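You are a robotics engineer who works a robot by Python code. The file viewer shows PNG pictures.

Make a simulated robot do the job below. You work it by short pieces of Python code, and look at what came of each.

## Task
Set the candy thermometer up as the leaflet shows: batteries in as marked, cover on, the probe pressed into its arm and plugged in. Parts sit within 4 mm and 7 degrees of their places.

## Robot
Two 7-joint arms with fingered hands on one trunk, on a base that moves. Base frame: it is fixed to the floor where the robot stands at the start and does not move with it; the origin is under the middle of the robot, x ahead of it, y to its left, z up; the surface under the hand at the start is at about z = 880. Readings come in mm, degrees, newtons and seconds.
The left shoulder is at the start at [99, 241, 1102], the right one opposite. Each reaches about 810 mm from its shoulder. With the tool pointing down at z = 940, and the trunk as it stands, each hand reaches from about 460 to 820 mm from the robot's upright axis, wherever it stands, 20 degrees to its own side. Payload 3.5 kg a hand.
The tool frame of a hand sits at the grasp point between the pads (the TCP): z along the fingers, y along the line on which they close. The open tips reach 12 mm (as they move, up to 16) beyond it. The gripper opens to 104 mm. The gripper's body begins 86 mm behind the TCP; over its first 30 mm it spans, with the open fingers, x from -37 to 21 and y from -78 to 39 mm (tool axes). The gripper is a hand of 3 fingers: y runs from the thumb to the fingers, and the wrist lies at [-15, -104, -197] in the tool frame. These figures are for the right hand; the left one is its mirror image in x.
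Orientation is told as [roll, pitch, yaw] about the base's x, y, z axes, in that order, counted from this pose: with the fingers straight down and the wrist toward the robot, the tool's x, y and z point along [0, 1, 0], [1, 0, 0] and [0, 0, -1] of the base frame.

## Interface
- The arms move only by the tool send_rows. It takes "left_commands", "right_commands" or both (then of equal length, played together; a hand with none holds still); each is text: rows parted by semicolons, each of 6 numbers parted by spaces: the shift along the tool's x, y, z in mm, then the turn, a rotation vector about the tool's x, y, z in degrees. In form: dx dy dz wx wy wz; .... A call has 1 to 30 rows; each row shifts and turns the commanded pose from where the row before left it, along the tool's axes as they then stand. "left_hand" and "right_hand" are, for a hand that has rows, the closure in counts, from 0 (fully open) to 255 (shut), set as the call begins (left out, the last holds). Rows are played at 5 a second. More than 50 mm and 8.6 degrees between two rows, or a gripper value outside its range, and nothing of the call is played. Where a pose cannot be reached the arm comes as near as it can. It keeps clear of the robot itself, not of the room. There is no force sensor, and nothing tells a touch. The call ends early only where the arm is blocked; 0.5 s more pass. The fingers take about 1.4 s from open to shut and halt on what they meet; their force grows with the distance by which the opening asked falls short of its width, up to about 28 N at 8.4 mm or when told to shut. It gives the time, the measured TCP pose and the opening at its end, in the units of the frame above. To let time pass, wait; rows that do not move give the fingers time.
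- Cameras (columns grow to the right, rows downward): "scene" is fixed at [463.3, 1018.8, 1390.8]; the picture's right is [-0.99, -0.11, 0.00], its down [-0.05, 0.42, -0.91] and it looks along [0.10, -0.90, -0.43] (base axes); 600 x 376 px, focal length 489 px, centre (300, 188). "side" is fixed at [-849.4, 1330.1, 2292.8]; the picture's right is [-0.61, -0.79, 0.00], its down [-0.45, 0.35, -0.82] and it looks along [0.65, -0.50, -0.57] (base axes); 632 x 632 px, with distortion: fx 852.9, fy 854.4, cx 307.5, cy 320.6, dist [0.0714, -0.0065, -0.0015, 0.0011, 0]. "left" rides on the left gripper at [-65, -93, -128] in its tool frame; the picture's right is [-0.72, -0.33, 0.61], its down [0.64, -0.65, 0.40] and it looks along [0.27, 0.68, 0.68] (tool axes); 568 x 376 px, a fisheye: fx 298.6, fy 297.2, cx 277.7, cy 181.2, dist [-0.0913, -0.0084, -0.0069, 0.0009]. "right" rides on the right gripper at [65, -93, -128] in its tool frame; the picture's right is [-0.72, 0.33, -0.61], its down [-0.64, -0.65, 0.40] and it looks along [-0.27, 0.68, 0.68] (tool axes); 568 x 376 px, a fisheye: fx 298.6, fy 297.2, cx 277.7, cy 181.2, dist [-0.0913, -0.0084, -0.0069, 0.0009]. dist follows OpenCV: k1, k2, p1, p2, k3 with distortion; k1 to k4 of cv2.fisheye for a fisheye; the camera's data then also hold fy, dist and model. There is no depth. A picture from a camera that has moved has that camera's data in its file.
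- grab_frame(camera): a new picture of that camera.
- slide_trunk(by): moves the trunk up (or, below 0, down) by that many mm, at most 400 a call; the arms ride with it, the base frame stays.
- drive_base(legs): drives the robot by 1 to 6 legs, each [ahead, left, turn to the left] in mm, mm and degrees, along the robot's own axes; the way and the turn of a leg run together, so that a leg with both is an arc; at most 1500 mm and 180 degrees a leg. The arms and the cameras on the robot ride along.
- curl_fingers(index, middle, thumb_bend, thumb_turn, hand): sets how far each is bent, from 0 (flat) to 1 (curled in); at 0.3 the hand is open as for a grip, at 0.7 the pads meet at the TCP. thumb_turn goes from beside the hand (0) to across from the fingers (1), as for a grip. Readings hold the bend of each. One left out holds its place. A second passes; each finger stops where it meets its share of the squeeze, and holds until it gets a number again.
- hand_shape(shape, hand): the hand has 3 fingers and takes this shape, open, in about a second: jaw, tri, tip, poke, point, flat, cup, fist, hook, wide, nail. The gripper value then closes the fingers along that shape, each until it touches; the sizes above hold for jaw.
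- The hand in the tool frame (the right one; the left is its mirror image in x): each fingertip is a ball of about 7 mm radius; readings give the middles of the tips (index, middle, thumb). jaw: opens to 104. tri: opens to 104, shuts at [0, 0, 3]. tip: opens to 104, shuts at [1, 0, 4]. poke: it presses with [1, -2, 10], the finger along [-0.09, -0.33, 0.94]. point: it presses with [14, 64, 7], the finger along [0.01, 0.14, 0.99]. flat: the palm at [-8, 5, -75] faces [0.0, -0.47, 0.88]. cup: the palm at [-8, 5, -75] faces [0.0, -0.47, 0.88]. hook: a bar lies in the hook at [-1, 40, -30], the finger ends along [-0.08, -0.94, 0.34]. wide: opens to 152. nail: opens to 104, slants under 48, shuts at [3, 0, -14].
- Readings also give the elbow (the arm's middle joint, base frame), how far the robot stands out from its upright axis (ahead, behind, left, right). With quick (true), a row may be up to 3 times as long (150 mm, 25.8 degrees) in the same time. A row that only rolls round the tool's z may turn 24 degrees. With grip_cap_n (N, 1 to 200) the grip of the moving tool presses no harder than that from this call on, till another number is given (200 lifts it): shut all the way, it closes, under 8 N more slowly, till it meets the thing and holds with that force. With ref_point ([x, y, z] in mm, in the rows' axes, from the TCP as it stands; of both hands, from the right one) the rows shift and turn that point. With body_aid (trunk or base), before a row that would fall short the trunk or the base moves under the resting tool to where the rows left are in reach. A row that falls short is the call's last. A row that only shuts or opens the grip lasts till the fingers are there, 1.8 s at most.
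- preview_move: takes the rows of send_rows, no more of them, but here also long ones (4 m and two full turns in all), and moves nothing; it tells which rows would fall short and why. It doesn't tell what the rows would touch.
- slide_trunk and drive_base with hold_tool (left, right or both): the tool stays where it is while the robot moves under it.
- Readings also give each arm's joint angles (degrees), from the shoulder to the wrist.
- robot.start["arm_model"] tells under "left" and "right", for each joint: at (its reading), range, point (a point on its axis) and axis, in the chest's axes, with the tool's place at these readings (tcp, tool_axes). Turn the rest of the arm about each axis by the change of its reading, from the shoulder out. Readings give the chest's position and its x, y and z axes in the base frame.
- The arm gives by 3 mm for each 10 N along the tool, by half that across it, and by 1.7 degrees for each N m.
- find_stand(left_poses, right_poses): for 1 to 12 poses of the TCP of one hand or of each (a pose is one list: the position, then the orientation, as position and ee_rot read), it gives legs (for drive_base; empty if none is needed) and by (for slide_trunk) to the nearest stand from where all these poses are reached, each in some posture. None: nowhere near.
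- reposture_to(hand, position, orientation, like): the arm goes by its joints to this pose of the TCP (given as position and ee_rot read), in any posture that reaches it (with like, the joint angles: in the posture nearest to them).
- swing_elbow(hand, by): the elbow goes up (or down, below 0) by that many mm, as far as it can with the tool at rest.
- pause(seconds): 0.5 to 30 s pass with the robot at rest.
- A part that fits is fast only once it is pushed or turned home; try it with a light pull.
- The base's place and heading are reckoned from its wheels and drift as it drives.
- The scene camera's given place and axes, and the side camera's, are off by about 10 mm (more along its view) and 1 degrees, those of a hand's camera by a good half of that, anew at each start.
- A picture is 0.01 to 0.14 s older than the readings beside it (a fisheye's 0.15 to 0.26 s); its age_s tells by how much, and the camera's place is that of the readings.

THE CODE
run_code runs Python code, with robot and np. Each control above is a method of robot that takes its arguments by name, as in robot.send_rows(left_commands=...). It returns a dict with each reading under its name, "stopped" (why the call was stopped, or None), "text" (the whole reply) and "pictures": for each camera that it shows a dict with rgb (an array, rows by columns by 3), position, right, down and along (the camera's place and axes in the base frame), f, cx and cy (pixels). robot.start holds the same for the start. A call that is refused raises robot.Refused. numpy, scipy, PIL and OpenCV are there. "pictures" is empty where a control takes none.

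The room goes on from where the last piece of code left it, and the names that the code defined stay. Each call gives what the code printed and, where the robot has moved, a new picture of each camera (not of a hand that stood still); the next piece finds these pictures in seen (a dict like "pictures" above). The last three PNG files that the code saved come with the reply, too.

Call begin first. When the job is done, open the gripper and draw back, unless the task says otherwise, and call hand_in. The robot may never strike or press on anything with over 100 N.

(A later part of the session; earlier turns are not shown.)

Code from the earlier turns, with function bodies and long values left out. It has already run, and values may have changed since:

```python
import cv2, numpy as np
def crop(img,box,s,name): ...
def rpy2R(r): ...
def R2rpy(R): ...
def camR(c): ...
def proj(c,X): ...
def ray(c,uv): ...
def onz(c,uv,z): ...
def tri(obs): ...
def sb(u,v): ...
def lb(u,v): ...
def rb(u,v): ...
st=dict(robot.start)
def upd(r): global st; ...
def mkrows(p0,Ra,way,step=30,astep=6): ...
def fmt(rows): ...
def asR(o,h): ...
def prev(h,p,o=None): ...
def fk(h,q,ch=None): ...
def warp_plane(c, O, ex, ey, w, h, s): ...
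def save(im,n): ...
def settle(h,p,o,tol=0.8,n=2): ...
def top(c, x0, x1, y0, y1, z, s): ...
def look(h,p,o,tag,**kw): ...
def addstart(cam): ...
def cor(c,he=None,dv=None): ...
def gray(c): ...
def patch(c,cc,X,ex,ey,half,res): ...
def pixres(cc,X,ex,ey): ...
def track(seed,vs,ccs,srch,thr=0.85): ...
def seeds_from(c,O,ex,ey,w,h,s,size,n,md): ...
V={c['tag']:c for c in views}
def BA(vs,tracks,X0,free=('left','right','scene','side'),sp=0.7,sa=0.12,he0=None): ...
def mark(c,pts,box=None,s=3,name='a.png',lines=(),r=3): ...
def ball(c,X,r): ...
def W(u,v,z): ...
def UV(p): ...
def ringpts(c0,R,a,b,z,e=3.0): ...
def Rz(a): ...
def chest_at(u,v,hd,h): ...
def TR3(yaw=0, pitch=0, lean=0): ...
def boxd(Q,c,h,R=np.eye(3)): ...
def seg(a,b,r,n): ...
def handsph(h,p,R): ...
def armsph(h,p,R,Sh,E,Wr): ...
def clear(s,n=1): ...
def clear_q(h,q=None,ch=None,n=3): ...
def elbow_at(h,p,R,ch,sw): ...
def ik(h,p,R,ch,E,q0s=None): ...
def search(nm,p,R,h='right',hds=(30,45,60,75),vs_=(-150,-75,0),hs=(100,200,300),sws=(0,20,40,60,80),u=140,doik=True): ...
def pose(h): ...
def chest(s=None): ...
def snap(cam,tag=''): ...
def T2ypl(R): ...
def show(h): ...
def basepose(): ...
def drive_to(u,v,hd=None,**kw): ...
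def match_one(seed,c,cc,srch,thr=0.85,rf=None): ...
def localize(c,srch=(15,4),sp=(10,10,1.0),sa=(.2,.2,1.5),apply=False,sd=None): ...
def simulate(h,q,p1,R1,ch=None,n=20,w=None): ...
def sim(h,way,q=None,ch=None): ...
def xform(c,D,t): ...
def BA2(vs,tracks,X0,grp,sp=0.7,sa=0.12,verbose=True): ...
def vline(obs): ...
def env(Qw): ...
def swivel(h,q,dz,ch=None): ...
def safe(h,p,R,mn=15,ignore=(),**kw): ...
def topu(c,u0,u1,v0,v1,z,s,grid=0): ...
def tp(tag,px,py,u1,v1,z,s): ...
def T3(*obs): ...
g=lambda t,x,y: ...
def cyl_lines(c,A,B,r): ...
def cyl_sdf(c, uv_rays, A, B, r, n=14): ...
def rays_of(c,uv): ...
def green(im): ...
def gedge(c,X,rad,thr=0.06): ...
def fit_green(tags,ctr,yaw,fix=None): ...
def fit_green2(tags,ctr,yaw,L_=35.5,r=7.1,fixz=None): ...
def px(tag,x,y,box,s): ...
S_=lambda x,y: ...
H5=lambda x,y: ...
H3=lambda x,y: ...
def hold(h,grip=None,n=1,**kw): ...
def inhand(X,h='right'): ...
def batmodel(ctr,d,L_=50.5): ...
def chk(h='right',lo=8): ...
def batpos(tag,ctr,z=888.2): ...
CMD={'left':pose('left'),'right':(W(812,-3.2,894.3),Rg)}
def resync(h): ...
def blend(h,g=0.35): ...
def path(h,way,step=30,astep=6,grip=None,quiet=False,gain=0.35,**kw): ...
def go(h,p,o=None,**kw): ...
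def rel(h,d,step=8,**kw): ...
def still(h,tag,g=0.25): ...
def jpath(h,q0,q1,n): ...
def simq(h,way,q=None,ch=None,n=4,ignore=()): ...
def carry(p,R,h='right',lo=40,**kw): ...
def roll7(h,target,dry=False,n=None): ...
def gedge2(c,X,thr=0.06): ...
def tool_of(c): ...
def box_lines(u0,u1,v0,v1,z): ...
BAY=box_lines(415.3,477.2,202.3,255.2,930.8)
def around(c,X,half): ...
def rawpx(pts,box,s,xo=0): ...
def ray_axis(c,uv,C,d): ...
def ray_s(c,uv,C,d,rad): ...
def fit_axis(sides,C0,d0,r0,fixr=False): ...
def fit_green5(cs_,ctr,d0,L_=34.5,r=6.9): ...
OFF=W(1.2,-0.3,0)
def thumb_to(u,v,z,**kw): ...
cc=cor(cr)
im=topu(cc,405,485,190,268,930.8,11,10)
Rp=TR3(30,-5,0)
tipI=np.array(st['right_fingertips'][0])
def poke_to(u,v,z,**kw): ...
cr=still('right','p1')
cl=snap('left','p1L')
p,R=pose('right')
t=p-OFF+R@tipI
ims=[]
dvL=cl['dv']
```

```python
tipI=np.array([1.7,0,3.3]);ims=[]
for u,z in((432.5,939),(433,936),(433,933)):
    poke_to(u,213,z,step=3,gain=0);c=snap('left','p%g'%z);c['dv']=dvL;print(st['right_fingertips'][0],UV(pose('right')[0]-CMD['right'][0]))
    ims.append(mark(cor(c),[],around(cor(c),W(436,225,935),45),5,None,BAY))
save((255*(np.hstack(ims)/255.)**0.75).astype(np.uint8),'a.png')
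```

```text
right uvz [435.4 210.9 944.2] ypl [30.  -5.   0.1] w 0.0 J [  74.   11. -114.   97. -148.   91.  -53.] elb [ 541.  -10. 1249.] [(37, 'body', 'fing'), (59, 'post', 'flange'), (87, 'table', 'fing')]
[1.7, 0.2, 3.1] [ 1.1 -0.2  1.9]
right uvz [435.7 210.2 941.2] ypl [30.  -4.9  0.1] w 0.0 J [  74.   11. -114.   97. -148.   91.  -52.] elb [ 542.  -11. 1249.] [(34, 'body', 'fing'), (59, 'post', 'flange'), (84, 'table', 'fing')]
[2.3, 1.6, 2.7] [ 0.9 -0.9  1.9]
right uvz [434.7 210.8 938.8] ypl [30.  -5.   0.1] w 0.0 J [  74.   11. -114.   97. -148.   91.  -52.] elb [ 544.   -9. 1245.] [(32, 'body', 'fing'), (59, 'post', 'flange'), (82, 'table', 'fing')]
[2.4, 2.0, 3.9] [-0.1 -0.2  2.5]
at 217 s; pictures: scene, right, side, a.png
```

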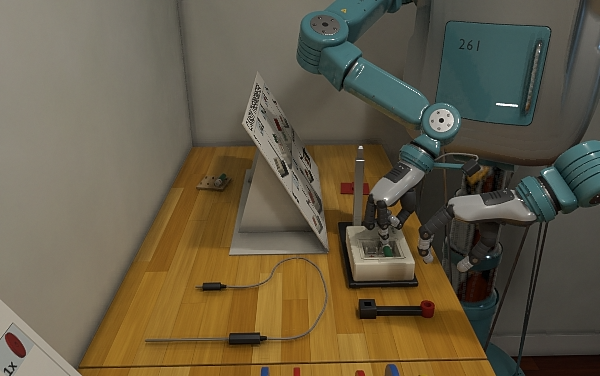

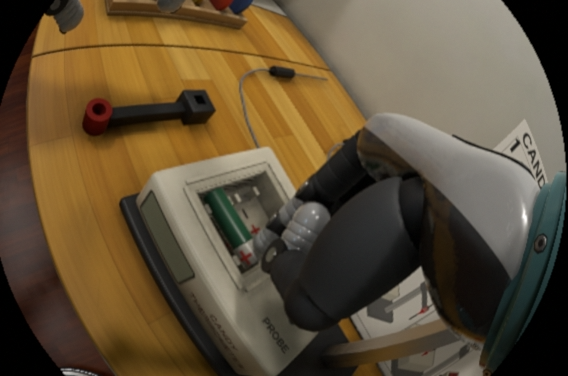

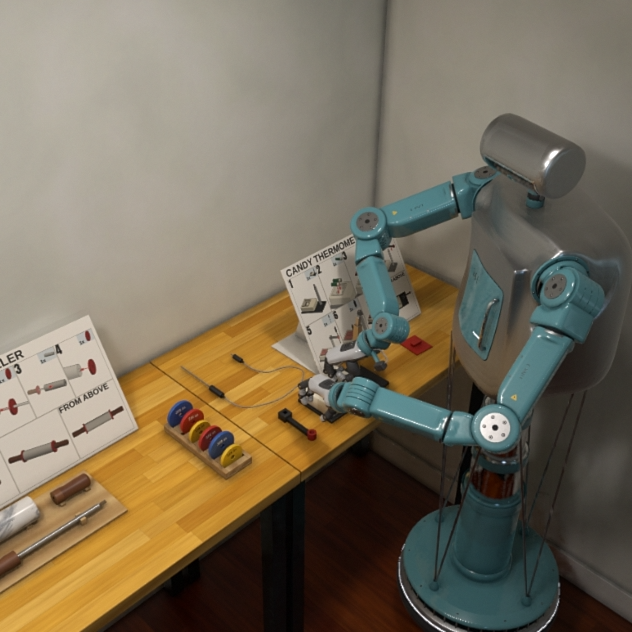

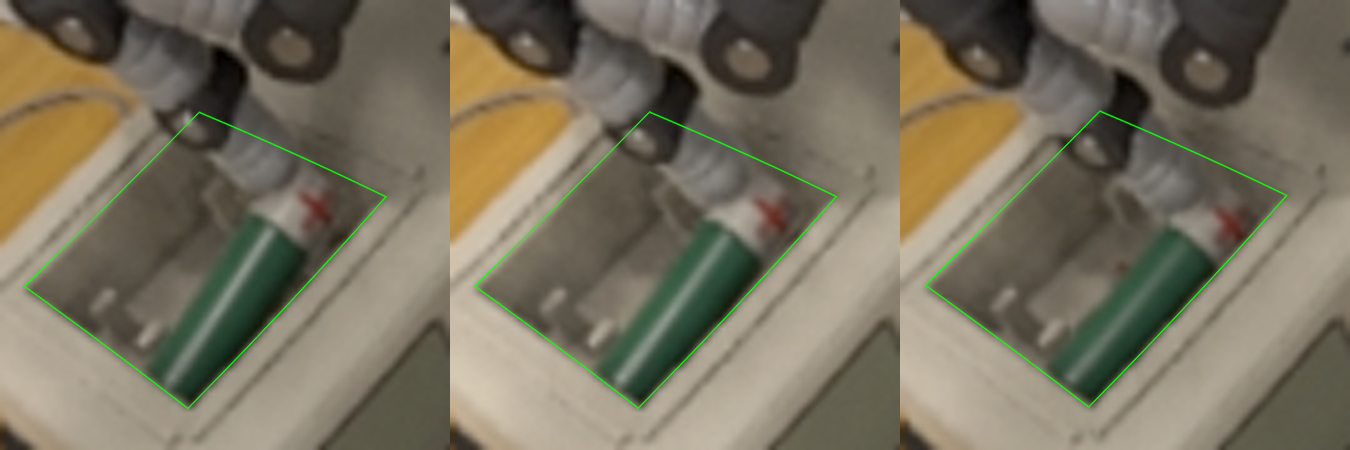

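```python
poke_to(434,213,965,step=8)
safe('right',W(470,270,975),TR3(45,5,0),step=15)
cr=still('right','p2');cl=snap('left','p2L');cl['dv']=dvL;cs=snap('scene','p2S')
localize(cr,srch=(4,3),sp=(1,1,1),sa=(.15,.15,.15));cc=cor(cr);print(UV(cc['position']))
A,B,r=fit_green5([cc,cor(cl),cor(cs)],[433,236,922],[0,-0.1])
d=(B-A)/np.linalg.norm(B-A);Pp=A-d*13.5;print('plus end',UV(Pp),'minus end',UV(B))
im=topu(cc,405,485,190,268,921,9,10);im2=mark(cor(cl),[],around(cor(cl),W(436,225,925),45),8,None,BAY)
save((255*(np.hstack([im,im2])/255.)**0.85).astype(np.uint8),'a.png')
```

```text
right uvz [436.9 212.  968.9] ypl [30.  -4.8  0. ] w 0.0 J [  77.   12. -112.  101. -146.   93.  -53.] elb [ 551.   -9. 1263.] [(61, 'post', 'flange'), (62, 'body', 'fing'), (106, 'wedge', 'elbow')]
right uvz [470.  270.9 974.6] ypl [44.9  5.1  0. ] w 0.0 J [  82.   15. -109.   87. -134.   70.  -81.] elb [ 564.  -17. 1289.] [(72, 'body', 'fing'), (88, 'post', 'flange'), (106, 'wedge', 'elbow')]
loc n 8 med 0.25 duvz [ 0.32  0.73 -0.31] rot [-0.06 -0.06 -0.02]
[ 371.   259.5 1109.2]
[432.49 235.95 924.51  -0.09   0.13] med 0.22
plus end [435.1 205.5 920.7] minus end [431.  253.  926.7]
at 221 s; pictures: scene, right, side, a.png
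```

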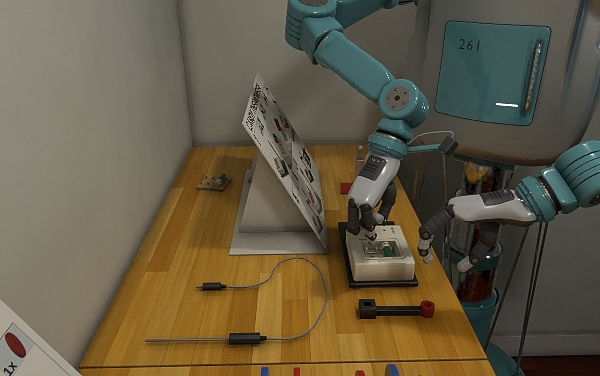

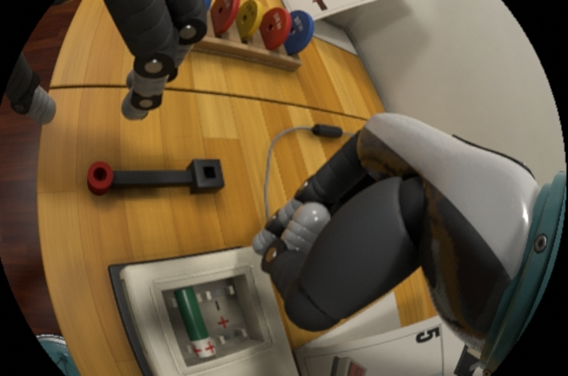

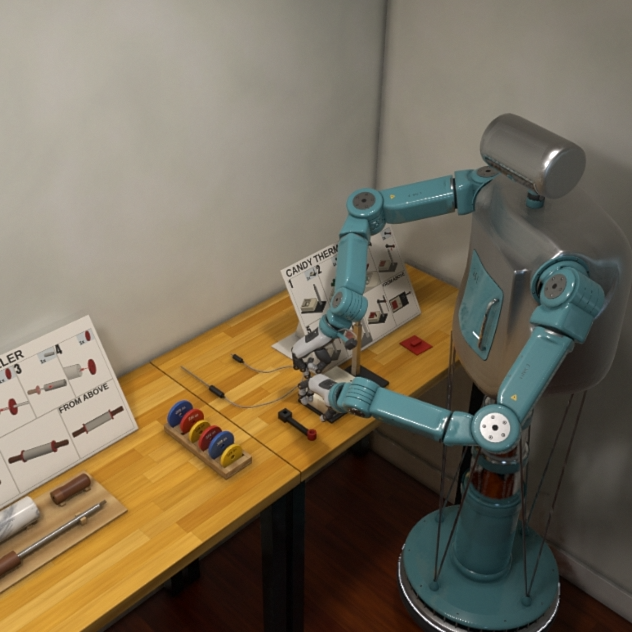

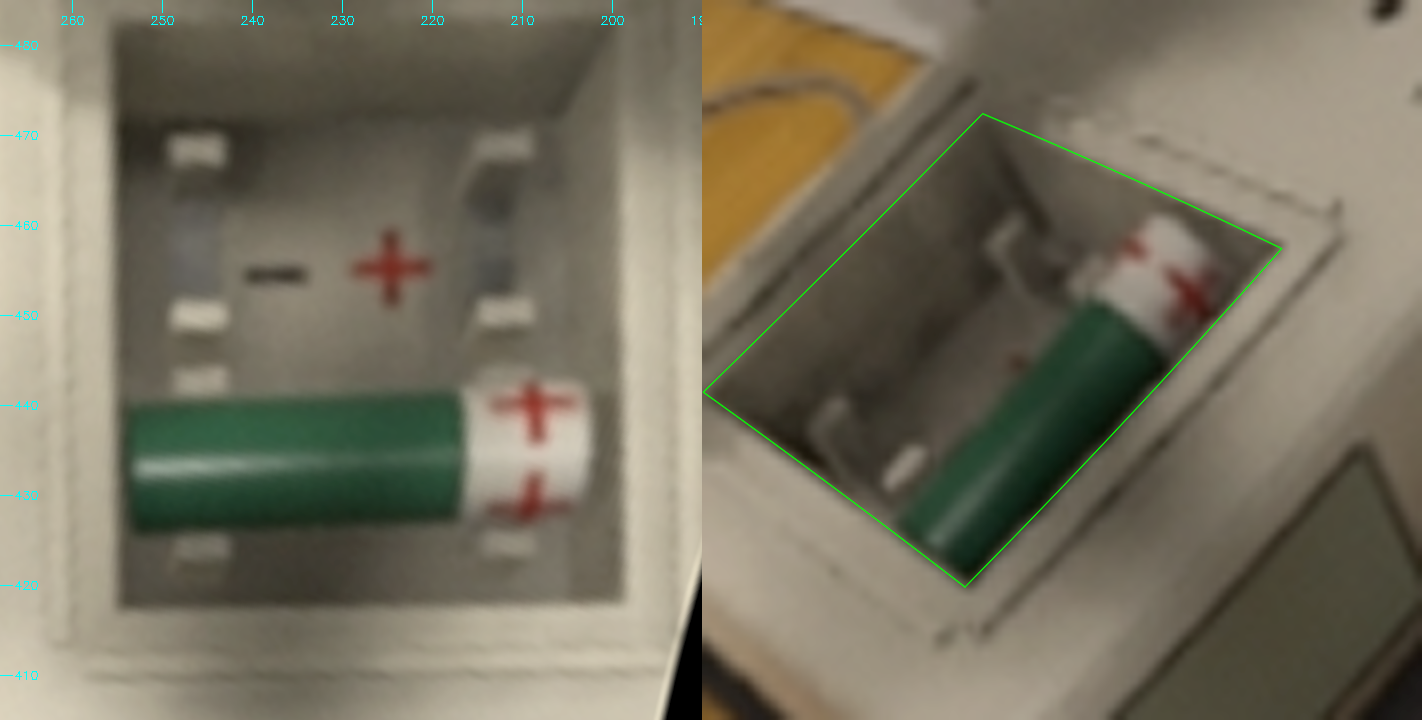

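```python
tipI=np.array([2.2,1.5,3.5]);ims=[]
poke_to(433,217,960,step=15);poke_to(433,217,942,step=6)
for z in(933,930,927):
    poke_to(433,217,z,step=3,gain=0);c=snap('left','p%g'%z);c['dv']=dvL;print(st['right_fingertips'][0],UV(pose('right')[0]-CMD['right'][0]))
    ims.append(mark(cor(c),[],around(cor(c),W(436,225,935),45),5,None,BAY))
save((255*(np.hstack(ims)/255.)**0.75).astype(np.uint8),'a.png')
```

```text
right uvz [433.9 212.4 964.1] ypl [30.1 -5.1  0. ] w 0.0 J [  77.   11. -113.  100. -146.   93.  -53.] elb [ 547.   -8. 1265.] [(56, 'body', 'fing'), (63, 'post', 'flange'), (106, 'table', 'fing')]
right uvz [434.  212.9 945.1] ypl [30.1 -5.  -0.1] w 0.0 J [  75.   10. -114.   97. -147.   91.  -52.] elb [ 542.  -11. 1252.] [(38, 'body', 'fing'), (61, 'post', 'flange'), (88, 'table', 'fing')]
right uvz [434.7 214.1 938.7] ypl [30.  -5.2  0.1] w 0.0 J [  74.   10. -114.   96. -148.   90.  -52.] elb [ 540.   -7. 1250.] [(31, 'body', 'fing'), (62, 'post', 'flange'), (81, 'table', 'fing')]
[1.5, -1.5, 2.7] [0.9 0.2 2.3]
right uvz [434.9 214.9 936.5] ypl [30.  -5.3  0.1] w 0.0 J [  74.   10. -114.   96. -148.   90.  -52.] elb [ 543.   -7. 1251.] [(30, 'body', 'fing'), (60, 'post', 'flange'), (80, 'table', 'fing')]
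[1.5, -1.5, 2.7] [1.1 1.  3.1]
  off by [ 2.5 -0.1  5.9]
right uvz [436.3 213.8 936.3] ypl [29.9 -5.5  0.2] w 0.0 J [  74.   10. -115.   96. -148.   90.  -52.] elb [ 543.   -7. 1251.] [(29, 'body', 'fing'), (60, 'post', 'flange'), (79, 'table', 'fing')]
[2.4, 0.4, 3.1] [ 2.5 -0.1  5.9]
at 226 s; pictures: scene, right, side, a.png
```

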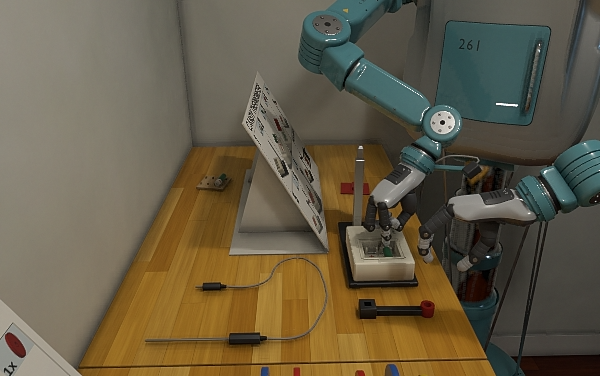

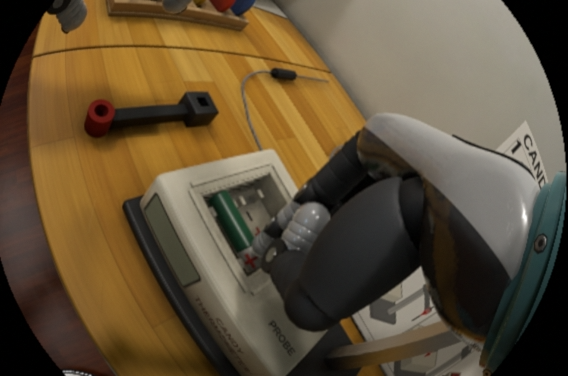

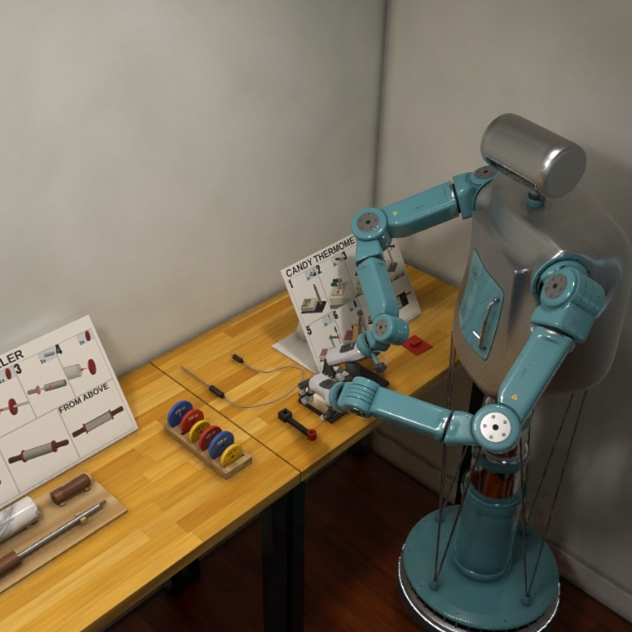

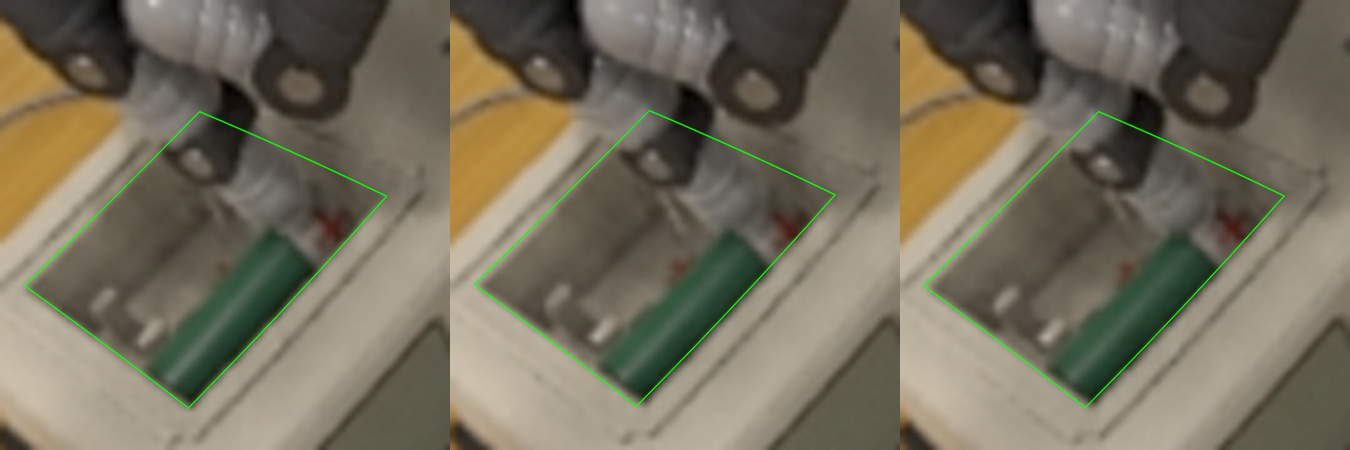

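```python
poke_to(433,217,945,step=6,gain=0);poke_to(433,236,945,step=10,gain=0)
for z in(933,928.5):
    poke_to(433,236,z,step=3,gain=0);print(st['right_fingertips'][0],UV(pose('right')[0]-CMD['right'][0]))
poke_to(433,236,965,step=8)
safe('right',W(470,270,975),TR3(45,5,0),step=15)
cr=still('right','p3');cl=snap('left','p3L');cl['dv']=dvL
localize(cr,srch=(4,3),sp=(1,1,1),sa=(.15,.15,.15));cc=cor(cr)
im=topu(cc,405,485,190,268,921,9,10);im2=mark(cor(cl),[],around(cor(cl),W(436,225,925),45),8,None,BAY+cyl_lines(cor(cl),W(433.8,204.5,920.3),W(433.8,253.5,920.3),7))
save((255*(np.hstack([im,im2])/255.)**0.85).astype(np.uint8),'a.png')
```

```text
right uvz [434.8 213.2 947.4] ypl [30.1 -5.  -0.1] w 0.0 J [  75.   10. -114.   98. -147.   91.  -52.] elb [ 544.   -7. 1254.] [(40, 'body', 'fing'), (62, 'post', 'flange'), (90, 'table', 'fing')]
right uvz [433.1 230.9 948.3] ypl [30.2 -5.  -0.1] w 0.0 J [  75.    8. -113.   93. -146.   89.  -54.] elb [ 534.    4. 1255.] [(39, 'body', 'fing'), (74, 'post', 'flange'), (89, 'table', 'fing')]
right uvz [433.4 233.  936.6] ypl [30.  -5.2  0.2] w 0.0 J [  74.    8. -114.   91. -147.   88.  -54.] elb [ 527.    1. 1249.] [(32, 'body', 'fing'), (74, 'post', 'fore'), (82, 'table', 'fing')]
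[2.0, 1.0, 3.0] [-0.3  0.1  0.2]
  off by [1.1 1.8 5.1]
right uvz [434.8 234.7 937. ] ypl [30.  -5.5  0.4] w 0.0 J [  74.    8. -114.   91. -147.   88.  -54.] elb [ 527.    1. 1249.] [(30, 'body', 'fing'), (72, 'post', 'fore'), (80, 'table', 'fing')]
[1.2, -0.3, 2.7] [1.1 1.8 5.1]
right uvz [432.5 233.5 967.7] ypl [30.2 -4.9  0. ] w 0.0 J [  77.    9. -111.   96. -145.   91.  -56.] elb [ 537.    0. 1263.] [(59, 'body', 'fing'), (77, 'post', 'flange'), (109, 'table', 'fing')]
right uvz [470.5 271.9 974. ] ypl [44.8  5.  -0. ] w 0.0 J [  81.   15. -108.   87. -134.   70.  -82.] elb [ 565.  -14. 1292.] [(71, 'body', 'fing'), (88, 'post', 'flange'), (106, 'wedge', 'elbow')]
loc n 9 med 0.19 duvz [-0.32  0.87 -0.51] rot [-0.16 -0.01 -0.04]
at 233 s; pictures: scene, right, side, a.png
```

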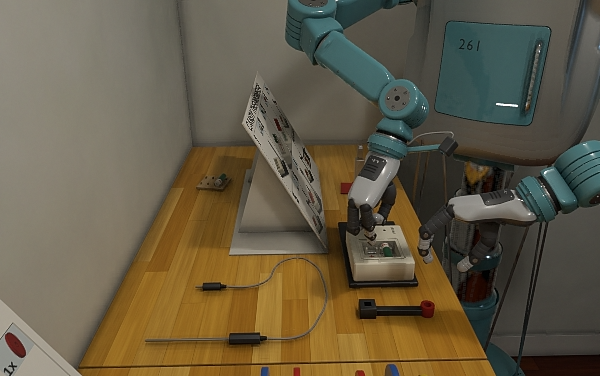

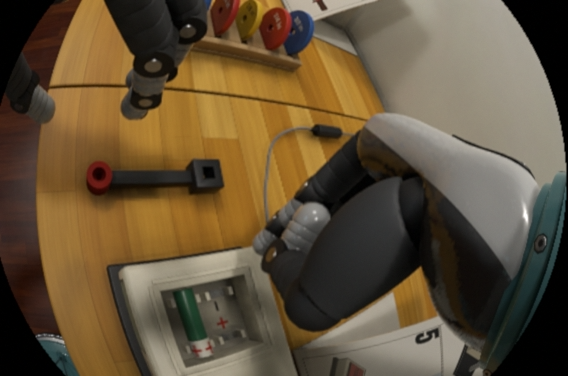

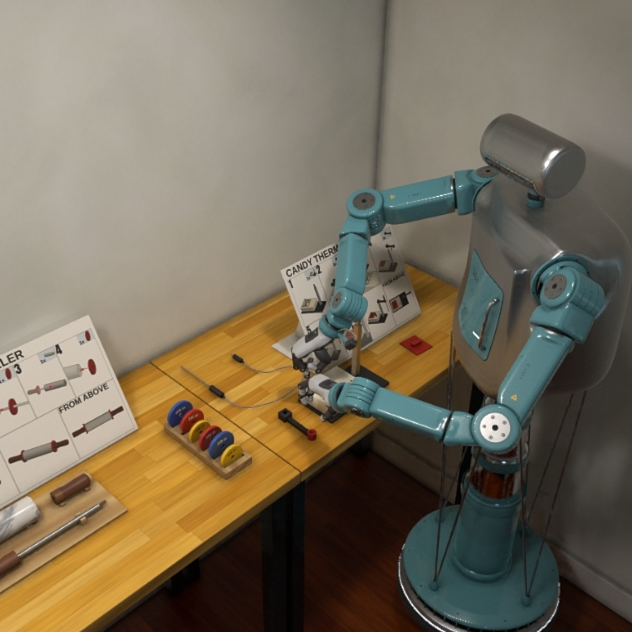

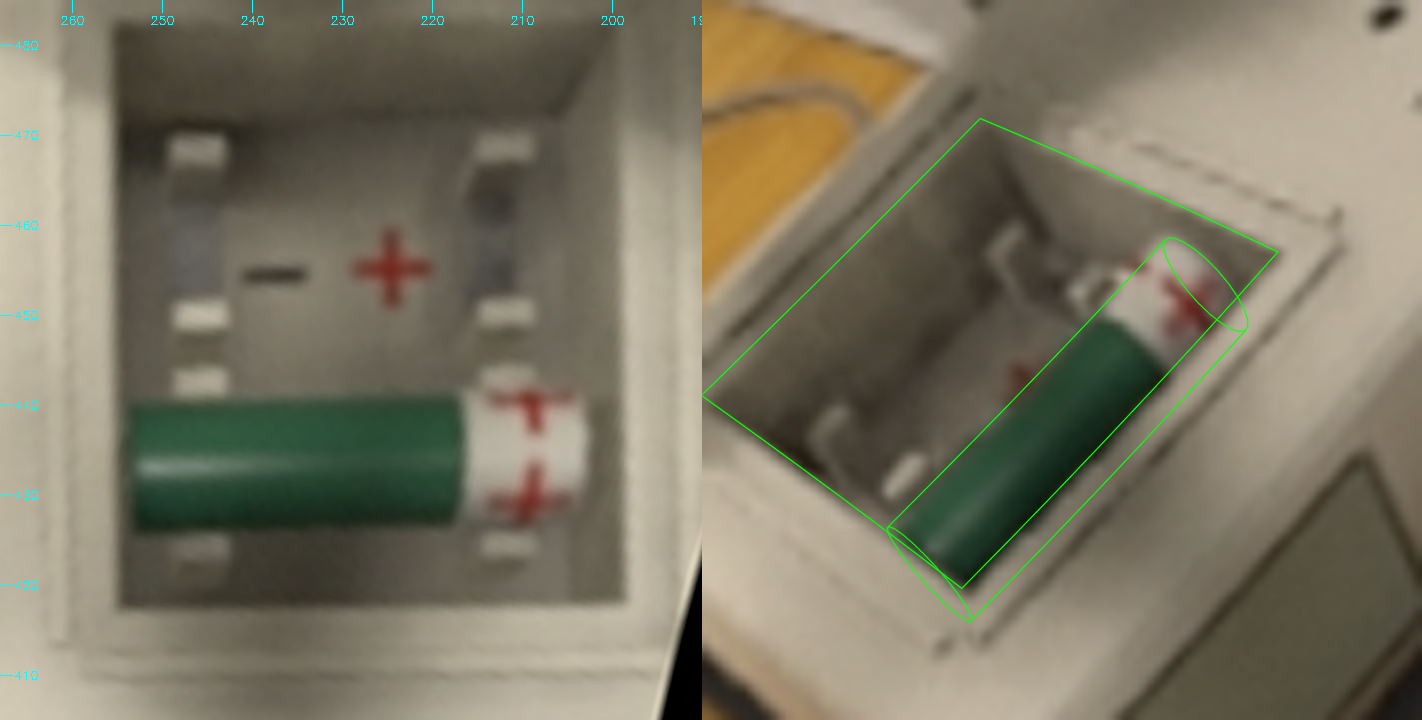

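```python
safe('left',W(260,420,1080),TR3(0,-15),step=25)
safe('right',W(480,230,1180),TR3(30,0),step=25)
safe('right',W(620,120,1250),TR3(10,10),step=25)
safe('right',W(680,40,1260),TR3(0,20),step=25)
upd(robot.hand_shape(shape='tip',hand='right'));hold('right',100,grip_cap_n=200)
roll7('right',130)
safe('right',W(720,30,1250),TR3(110,0),step=20)
safe('right',W(790,10,1200),TR3(95,0,3),step=20)
safe('right',W(802,0,1050),TR3(87,0,5),step=15)
for dz in(0,20,30):
    q=swivel('right',st['right_joint angles'],dz);print(q.round())
    sim('right',[(W(800,-10,960),TR3(85,0,5)),(W(792,-90,935),TR3(82,0,5)),(W(786,-158,930),TR3(82,0,5)),(W(786,-158,902),TR3(82,0,5))],q)
```

```text
left uvz [ 259.2  419.1 1080.8] ypl [  0.  -15.    0.2] w 43.3 J [ 42.  50. -39.  97.  85. -54. -31.] elb [-130.  297. 1207.] [(238, 'table', 'fing'), (257, 'body', 'fing'), (325, 'wedge', 'fing')]
right uvz [ 478.9  227.3 1178.5] ypl [30.   0.   0.1] w 0.0 J [ 102.   22.  -96.  107. -117.   98.  -71.] elb [ 590.  -36. 1395.] [(165, 'post', 'fing'), (172, 'wedge', 'fing'), (182, 'leaf', 'fing')]
right uvz [ 620.2  120.6 1251.3] ypl [10.1 10.1  0.2] w 0.0 J [ 108.   48.  -90.  107. -103.  105.  -80.] elb [ 649. -168. 1416.] [(124, 'leaf', 'fing'), (151, 'wedge', 'fing'), (185, 'rwall', 'upper')]
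right uvz [ 679.4   38.9 1261.4] ypl [ 0.2 20.1  0.2] w 0.0 J [109.  63. -86. 103. -96. 107. -88.] elb [ 659. -243. 1400.] [(133, 'leaf', 'fing'), (144, 'rwall', 'elbow'), (153, 'back', 'fing')]
right w 56.6 [[-0.2, 35.2, 4.4], [-9.1, -4.2, -47.4], [-0.1, -34.7, 2.7]]
 simq [105.  63. -81. 103. -97. 109. 130.] err 0 (113, 'leaf', 'fing') [ 732.1   -9.3 1277. ] [131.1  49.3 -16.2] elb [ 658. -241. 1391.]
right uvz [ 730.3   -9.3 1276.9] ypl [130.3  49.4 -17. ] w 63.8 J [106.  63. -82. 104. -97. 109. 131.] elb [ 659. -242. 1393.] [(113, 'leaf', 'fing'), (141, 'wedge', 'fing'), (147, 'rwall', 'elbow')]
right uvz [ 721.    28.6 1251.8] ypl [109.5   0.1   0.2] w 63.8 J [ 92.  75. -72.  89. -67.  79. 142.] elb [ 648. -303. 1364.] [(87, 'rwall', 'elbow'), (94, 'back', 'wrist'), (133, 'leaf', 'fing')]
right uvz [ 789.2   10.  1200.5] ypl [94.9 -0.1  2.8] w 63.8 J [ 86.  76. -74.  79. -68.  72. 141.] elb [ 646. -310. 1352.] [(42, 'back', 'wrist'), (82, 'rwall', 'elbow'), (127, 'leaf', 'fing')]
right uvz [ 801.3   -1.  1048.8] ypl [87.   0.1  5. ] w 63.8 J [ 67.  75. -79.  74. -62.  50. 134.] elb [ 644. -308. 1317.] [(36, 'back', 'wrist'), (45, 'leaf', 'cam'), (82, 'rwall', 'elbow')]
[ 67.  75. -79.  74. -62.  50. 134.]
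 sim [800. -10. 960.] [ 56.  70. -80.  66. -53.  40. 123.] err 0 elb [ 644. -291. 1282.] min (24, 'leaf', 'cam') end [(33, 'leaf', 'cam'), (41, 'back', 'wrist')]
 sim [792. -90. 935.] [ 44.  79. -78.  71. -39.  34. 110.] err 0 elb [ 631. -339. 1294.] min (33, 'leaf', 'cam') end [(33, 'leaf', 'cam'), (47, 'wedge', 'cam')]
 sim [ 786. -158.  930.] [ 34.  85. -77.  72. -22.  35.  92.] err 0 elb [ 622. -367. 1313.] min (22, 'rwall', 'elbow') end [(22, 'rwall', 'elbow'), (30, 'leaf', 'cam')]
 sim [ 786. -158.  902.] [ 32.  81. -77.  66. -18.  35.  88.] err 0 elb [ 623. -356. 1292.] min (23, 'rwall', 'elbow') end [(33, 'leaf', 'fore'), (33, 'rwall', 'elbow')]
[  85.   75. -103.   74.  -53.   45.  130.]
 sim [800. -10. 960.] [  71.   70. -102.   66.  -40.   36.  116.] err 0 elb [ 650. -281. 1301.] min (24, 'leaf', 'cam') end [(33, 'leaf', 'cam'), (41, 'back', 'wrist')]
 sim [792. -90. 935.] [ 61.  79. -99.  71. -30.  32. 104.] err 0 elb [ 637. -331. 1306.] min (33, 'leaf', 'cam') end [(33, 'leaf', 'cam'), (47, 'wedge', 'cam')]
 sim [ 786. -158.  930.] [ 53.  85. -98.  72. -17.  34.  89.] err 0 elb [ 625. -362. 1318.] min (27, 'rwall', 'elbow') end [(27, 'rwall', 'elbow'), (30, 'leaf', 'cam')]
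 sim [ 786. -158.  902.] [ 49.  81. -98.  66. -10.  34.  82.] err 0 elb [ 629. -348. 1300.] min (27, 'rwall', 'elbow') end [(34, 'leaf', 'fore'), (41, 'rwall', 'elbow')]
[  94.   74. -115.   74.  -48.   43.  128.]
 sim [800. -10. 960.] [  77.   69. -112.   66.  -34.   34.  113.] err 0 elb [ 652. -276. 1310.] min (24, 'leaf', 'cam') end [(33, 'leaf', 'cam'), (41, 'back', 'wrist')]
 sim [792. -90. 935.] [  68.   78. -109.   71.  -25.   31.  101.] err 0 elb [ 639. -327. 1311.] min (33, 'leaf', 'cam') end [(33, 'leaf', 'cam'), (47, 'wedge', 'cam')]
 sim [ 786. -158.  930.] [  62.   85. -108.   72.  -15.   34.   88.] err 0 elb [ 626. -360. 1320.] min (29, 'rwall', 'elbow') end [(29, 'rwall', 'elbow'), (30, 'leaf', 'cam')]
 sim [ 786. -158.  902.] [  57.   81. -107.   66.   -6.   34.   80.] err 0 elb [ 631. -344. 1303.] min (30, 'rwall', 'elbow') end [(35, 'leaf', 'fore'), (45, 'rwall', 'elbow')]
at 258 s; pictures: scene, right, left, side
```

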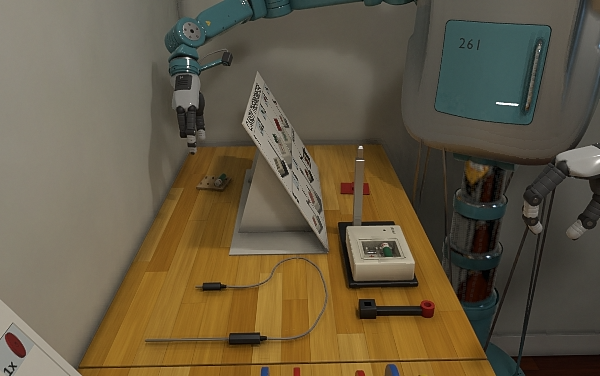

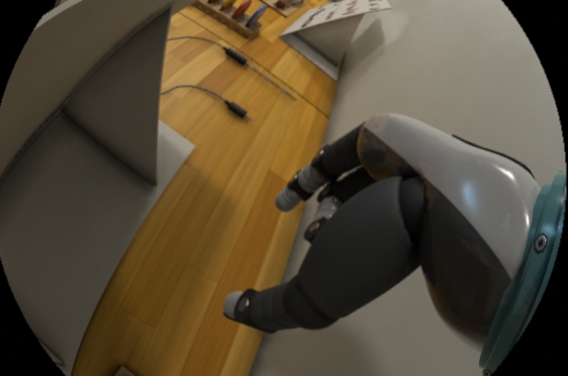

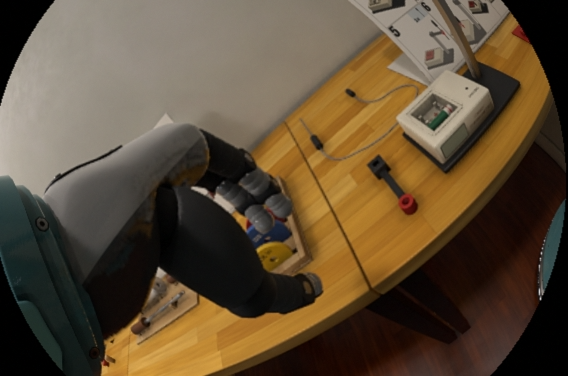

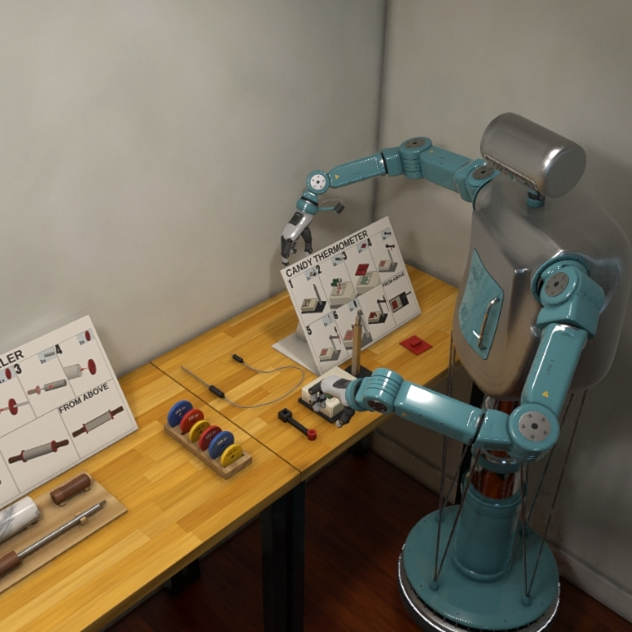

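```python
upd(robot.swing_elbow(hand='right',by=40));show('right')
safe('right',W(803,-10,960),TR3(85,0,6),step=12)
safe('right',W(794,-90,935),TR3(82,0,5),step=12)
still('right','f0')
safe('right',W(786,-156,925),TR3(82.2,0,5),step=10)
c=still('right','f1');snap('scene','f1S')
x2,g2=fit_green2(['f1','t6'],[785,-165,895],-7.8,L_=35,r=6.9)
x2,g2=fit_green2(['f1','t5','t6','f0'],[785,-165,895],-7.8,L_=35,r=6.9)
x2,g2=fit_green2(['f1'],[785,-165,895],-7.8,L_=35,r=6.9,fixz=894.5)
x2,g2=fit_green2(['t6'],[785,-165,895],-7.8,L_=35,r=6.9,fixz=894.5)
save(topu(cor(c),750,860,-210,-100,895,7,10),'a.png')
```

```text
right uvz [ 801.5   -0.3 1052.3] ypl [87.   0.   4.9] w 63.9 J [ 103.   73. -126.   74.  -43.   42.  126.] elb [ 649. -295. 1358.] [(36, 'back', 'wrist'), (45, 'leaf', 'cam'), (95, 'rwall', 'elbow')]
right uvz [803.3 -10.6 961.5] ypl [85.1  0.3  5.7] w 63.9 J [  82.   68. -119.   64.  -27.   35.  109.] elb [ 654. -274. 1315.] [(36, 'back', 'wrist'), (36, 'leaf', 'cam'), (71, 'wedge', 'cam')]
right uvz [792.9 -89.  935.9] ypl [82.   0.   5.1] w 63.9 J [  74.   78. -116.   71.  -22.   31.  100.] elb [ 640. -323. 1312.] [(34, 'leaf', 'cam'), (48, 'wedge', 'cam'), (53, 'back', 'wrist')]
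right uvz [ 787.1 -156.6  924.3] ypl [82.  0.  5.] w 63.9 J [  66.   84. -114.   71.  -12.   34.   86.] elb [ 630. -353. 1317.] [(34, 'leaf', 'cam'), (34, 'rwall', 'elbow'), (50, 'wedge', 'cam')]
['f1', 't6'] [ 785.25 -164.54  901.65   -8.33] med 0.43
['f1', 't5', 't6', 'f0'] [ 785.02 -164.55  902.27   -8.89] med 0.46
['f1'] [ 788.74 -162.06  894.5   -11.44] med 0.14
['t6'] [ 785.14 -166.05  894.5    -8.26] med 0.16
at 266 s; pictures: scene, right, side, a.png
```

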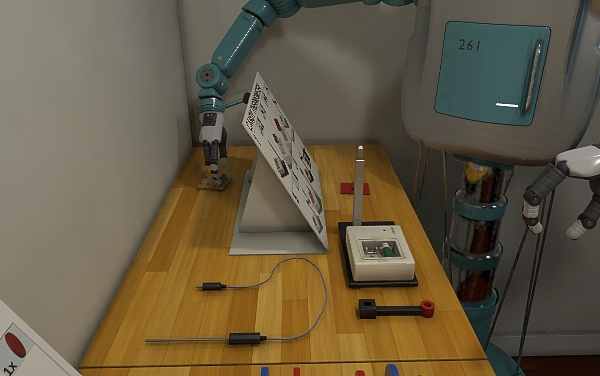

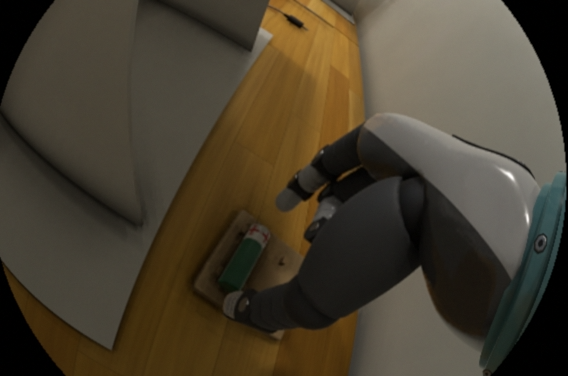

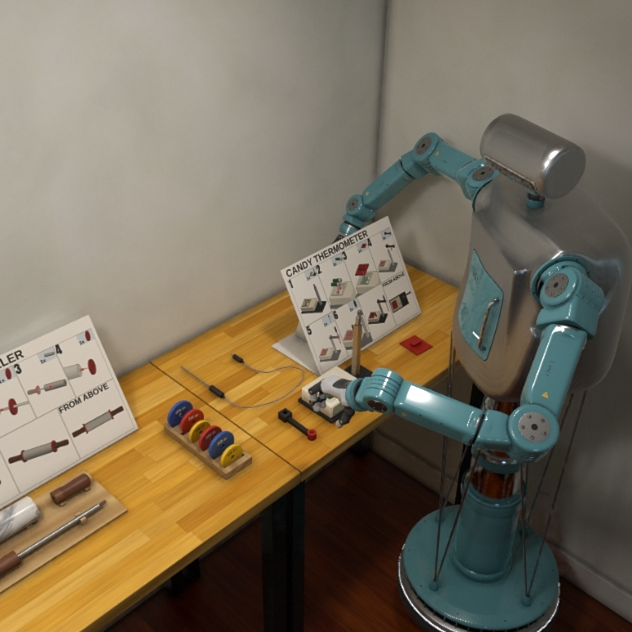

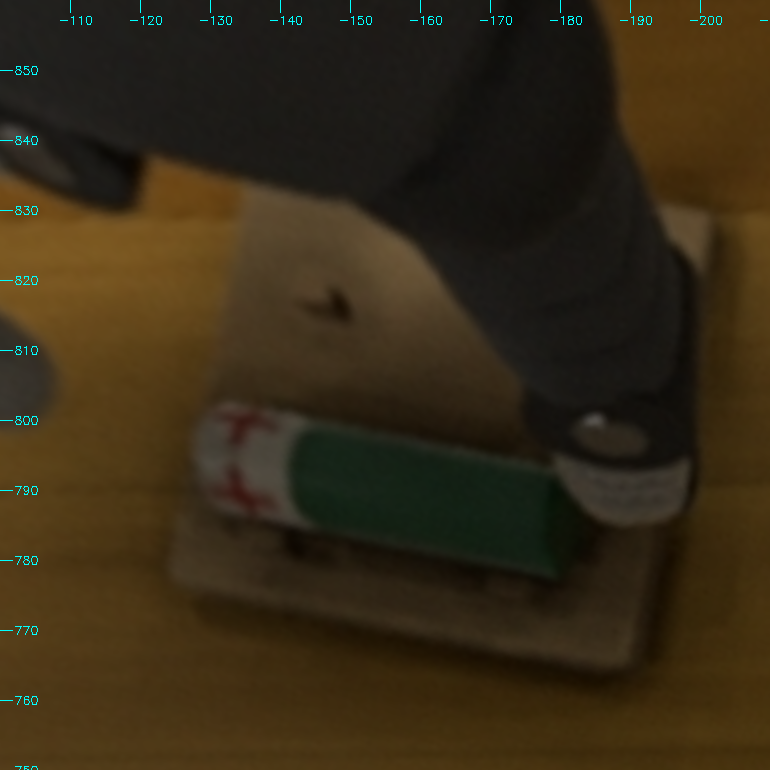

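```python
for tags in(['f1','t10'],['f1','t10','f0','d8'],['f1','s6'],['f1','t10','s6'],['f1','f0']):
    x2,g2=fit_green2(tags,[787,-163,895],-11,L_=35,r=6.9)
x2,g2=fit_green2(['f1','t10','s6'],[787,-163,895],-11,L_=35,r=6.9)
A,B,_=g2;d=(B-A)/35;B2=B+d*14
ims=[mark(cor(V[t]),[],around(cor(V[t]),(A+B2)/2,hf),440/(2*hf),None,cyl_lines(cor(V[t]),A,B2,7)) for t,hf in(('f1',55),('t10',55),('s6',20))]
save((255*(np.hstack(ims)/255.)**0.6).astype(np.uint8),'a.png')
```

```text
['f1', 't10'] [ 784.22 -164.91  903.75   -9.14] med 0.63
['f1', 't10', 'f0', 'd8'] [ 784.25 -165.02  904.34   -9.37] med 0.63
['f1', 's6'] [ 789.55 -161.12  892.19  -11.9 ] med 0.14
['f1', 't10', 's6'] [ 784.22 -164.92  903.62   -8.95] med 0.67
['f1', 'f0'] [ 787.42 -163.9   897.05  -11.51] med 0.18
['f1', 't10', 's6'] [ 784.22 -164.92  903.62   -8.95] med 0.67
at 266 s; pictures: a.png
```

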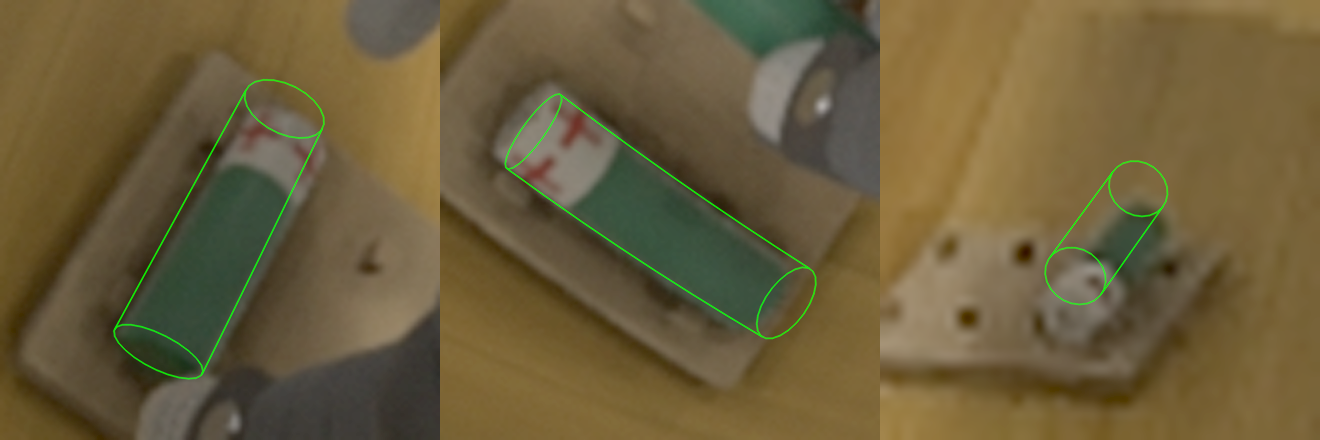

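```python
fit_green2(['d4','s6'],[811,3,888],-5,L_=35,r=6.9)
fit_green2(['d1','s6'],[811,3,888],-5,L_=35,r=6.9)
fit_green2(['f0','s6'],[787,-163,895],-11,L_=35,r=6.9)
fit_green2(['f0','f1','s6'],[787,-163,895],-11,L_=35,r=6.9)
fit_green2(['e2'],[799,3,888],-3,L_=35,r=6.9,fixz=888)
ims=[mark(cor(V[t]),[],(190,165,240,200),9,None) for t in('s1','s4','s6')];save(np.hstack(ims),'a.png')
```

```text
['d4', 's6'] [810.53   1.48 886.13  -5.64] med 0.22
['d1', 's6'] [810.66   2.16 886.89  -3.86] med 0.77
['f0', 's6'] [ 788.77 -164.26  891.62  -12.49] med 0.16
['f0', 'f1', 's6'] [ 787.99 -163.47  895.37  -11.52] med 0.19
['e2'] [801.49   3.95 888.    -3.46] med 0.39
at 266 s; pictures: a.png
```

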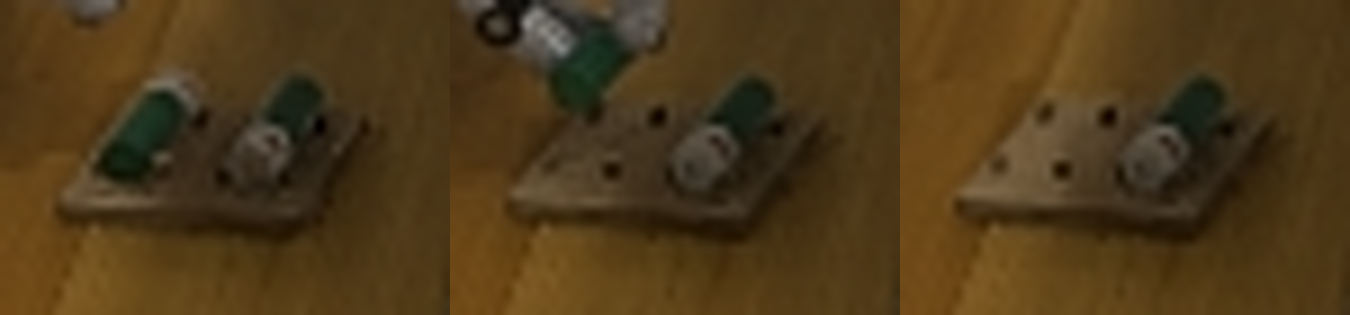

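```python
Rg=TR3(78.7,0,4);print(UV(CMD['right'][0]))
pg=W(790.6,-154.8,897.2)-Rg@np.array([0.3,-0.4,3.6])
safe('right',pg+[0,0,15],Rg,step=6,ignore=('table',));safe('right',pg,Rg,step=4,ignore=('table',))
c=still('right','f2');print(st['right_fingertips'])
x2,g2=fit_green2(['f2'],[787,-163,895],-11,L_=35,r=6.9,fixz=894)
p,R=pose('right');tips=[p+R@np.array(t) for t in st['right_fingertips']];print(UV(tips))
cs=cor(snap('scene','f2S'));cc=cor(c)
save((255*(np.hstack([mark(cc,[],(205,180,325,320),5,None,[ball(cc,t,6) for t in tips]),mark(cs,[],(198,165,233,200),20,None)])/255.)**0.65).astype(np.uint8),'a.png')
```

```text
[ 786.5 -156.3  924.6]
right uvz [ 791.1 -155.1  915.8] ypl [78.5 -0.1  4. ] w 63.9 J [  65.   84. -113.   71.   -8.   30.   85.] elb [ 628. -356. 1315.] [(35, 'leaf', 'cam'), (35, 'rwall', 'elbow'), (45, 'wedge', 'cam')]
right uvz [ 792.4 -153.3  899.5] ypl [78.5 -0.2  4. ] w 63.9 J [  61.   81. -112.   68.   -3.   30.   80.] elb [ 633. -343. 1306.] [(31, 'leaf', 'fore'), (44, 'wedge', 'cam'), (45, 'rwall', 'elbow')]
[[-0.6, 37.8, 3.8], [-8.9, -3.9, -47.5], [-0.3, -39.5, 3.5]]
['f2'] [ 787.03 -163.11  894.    -11.55] med 0.21
[[ 800.  -116.2  895.7]
 [ 803.4 -159.6  946.3]
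 [ 784.4 -192.   895.9]]
at 269 s; pictures: scene, right, side, a.png
```

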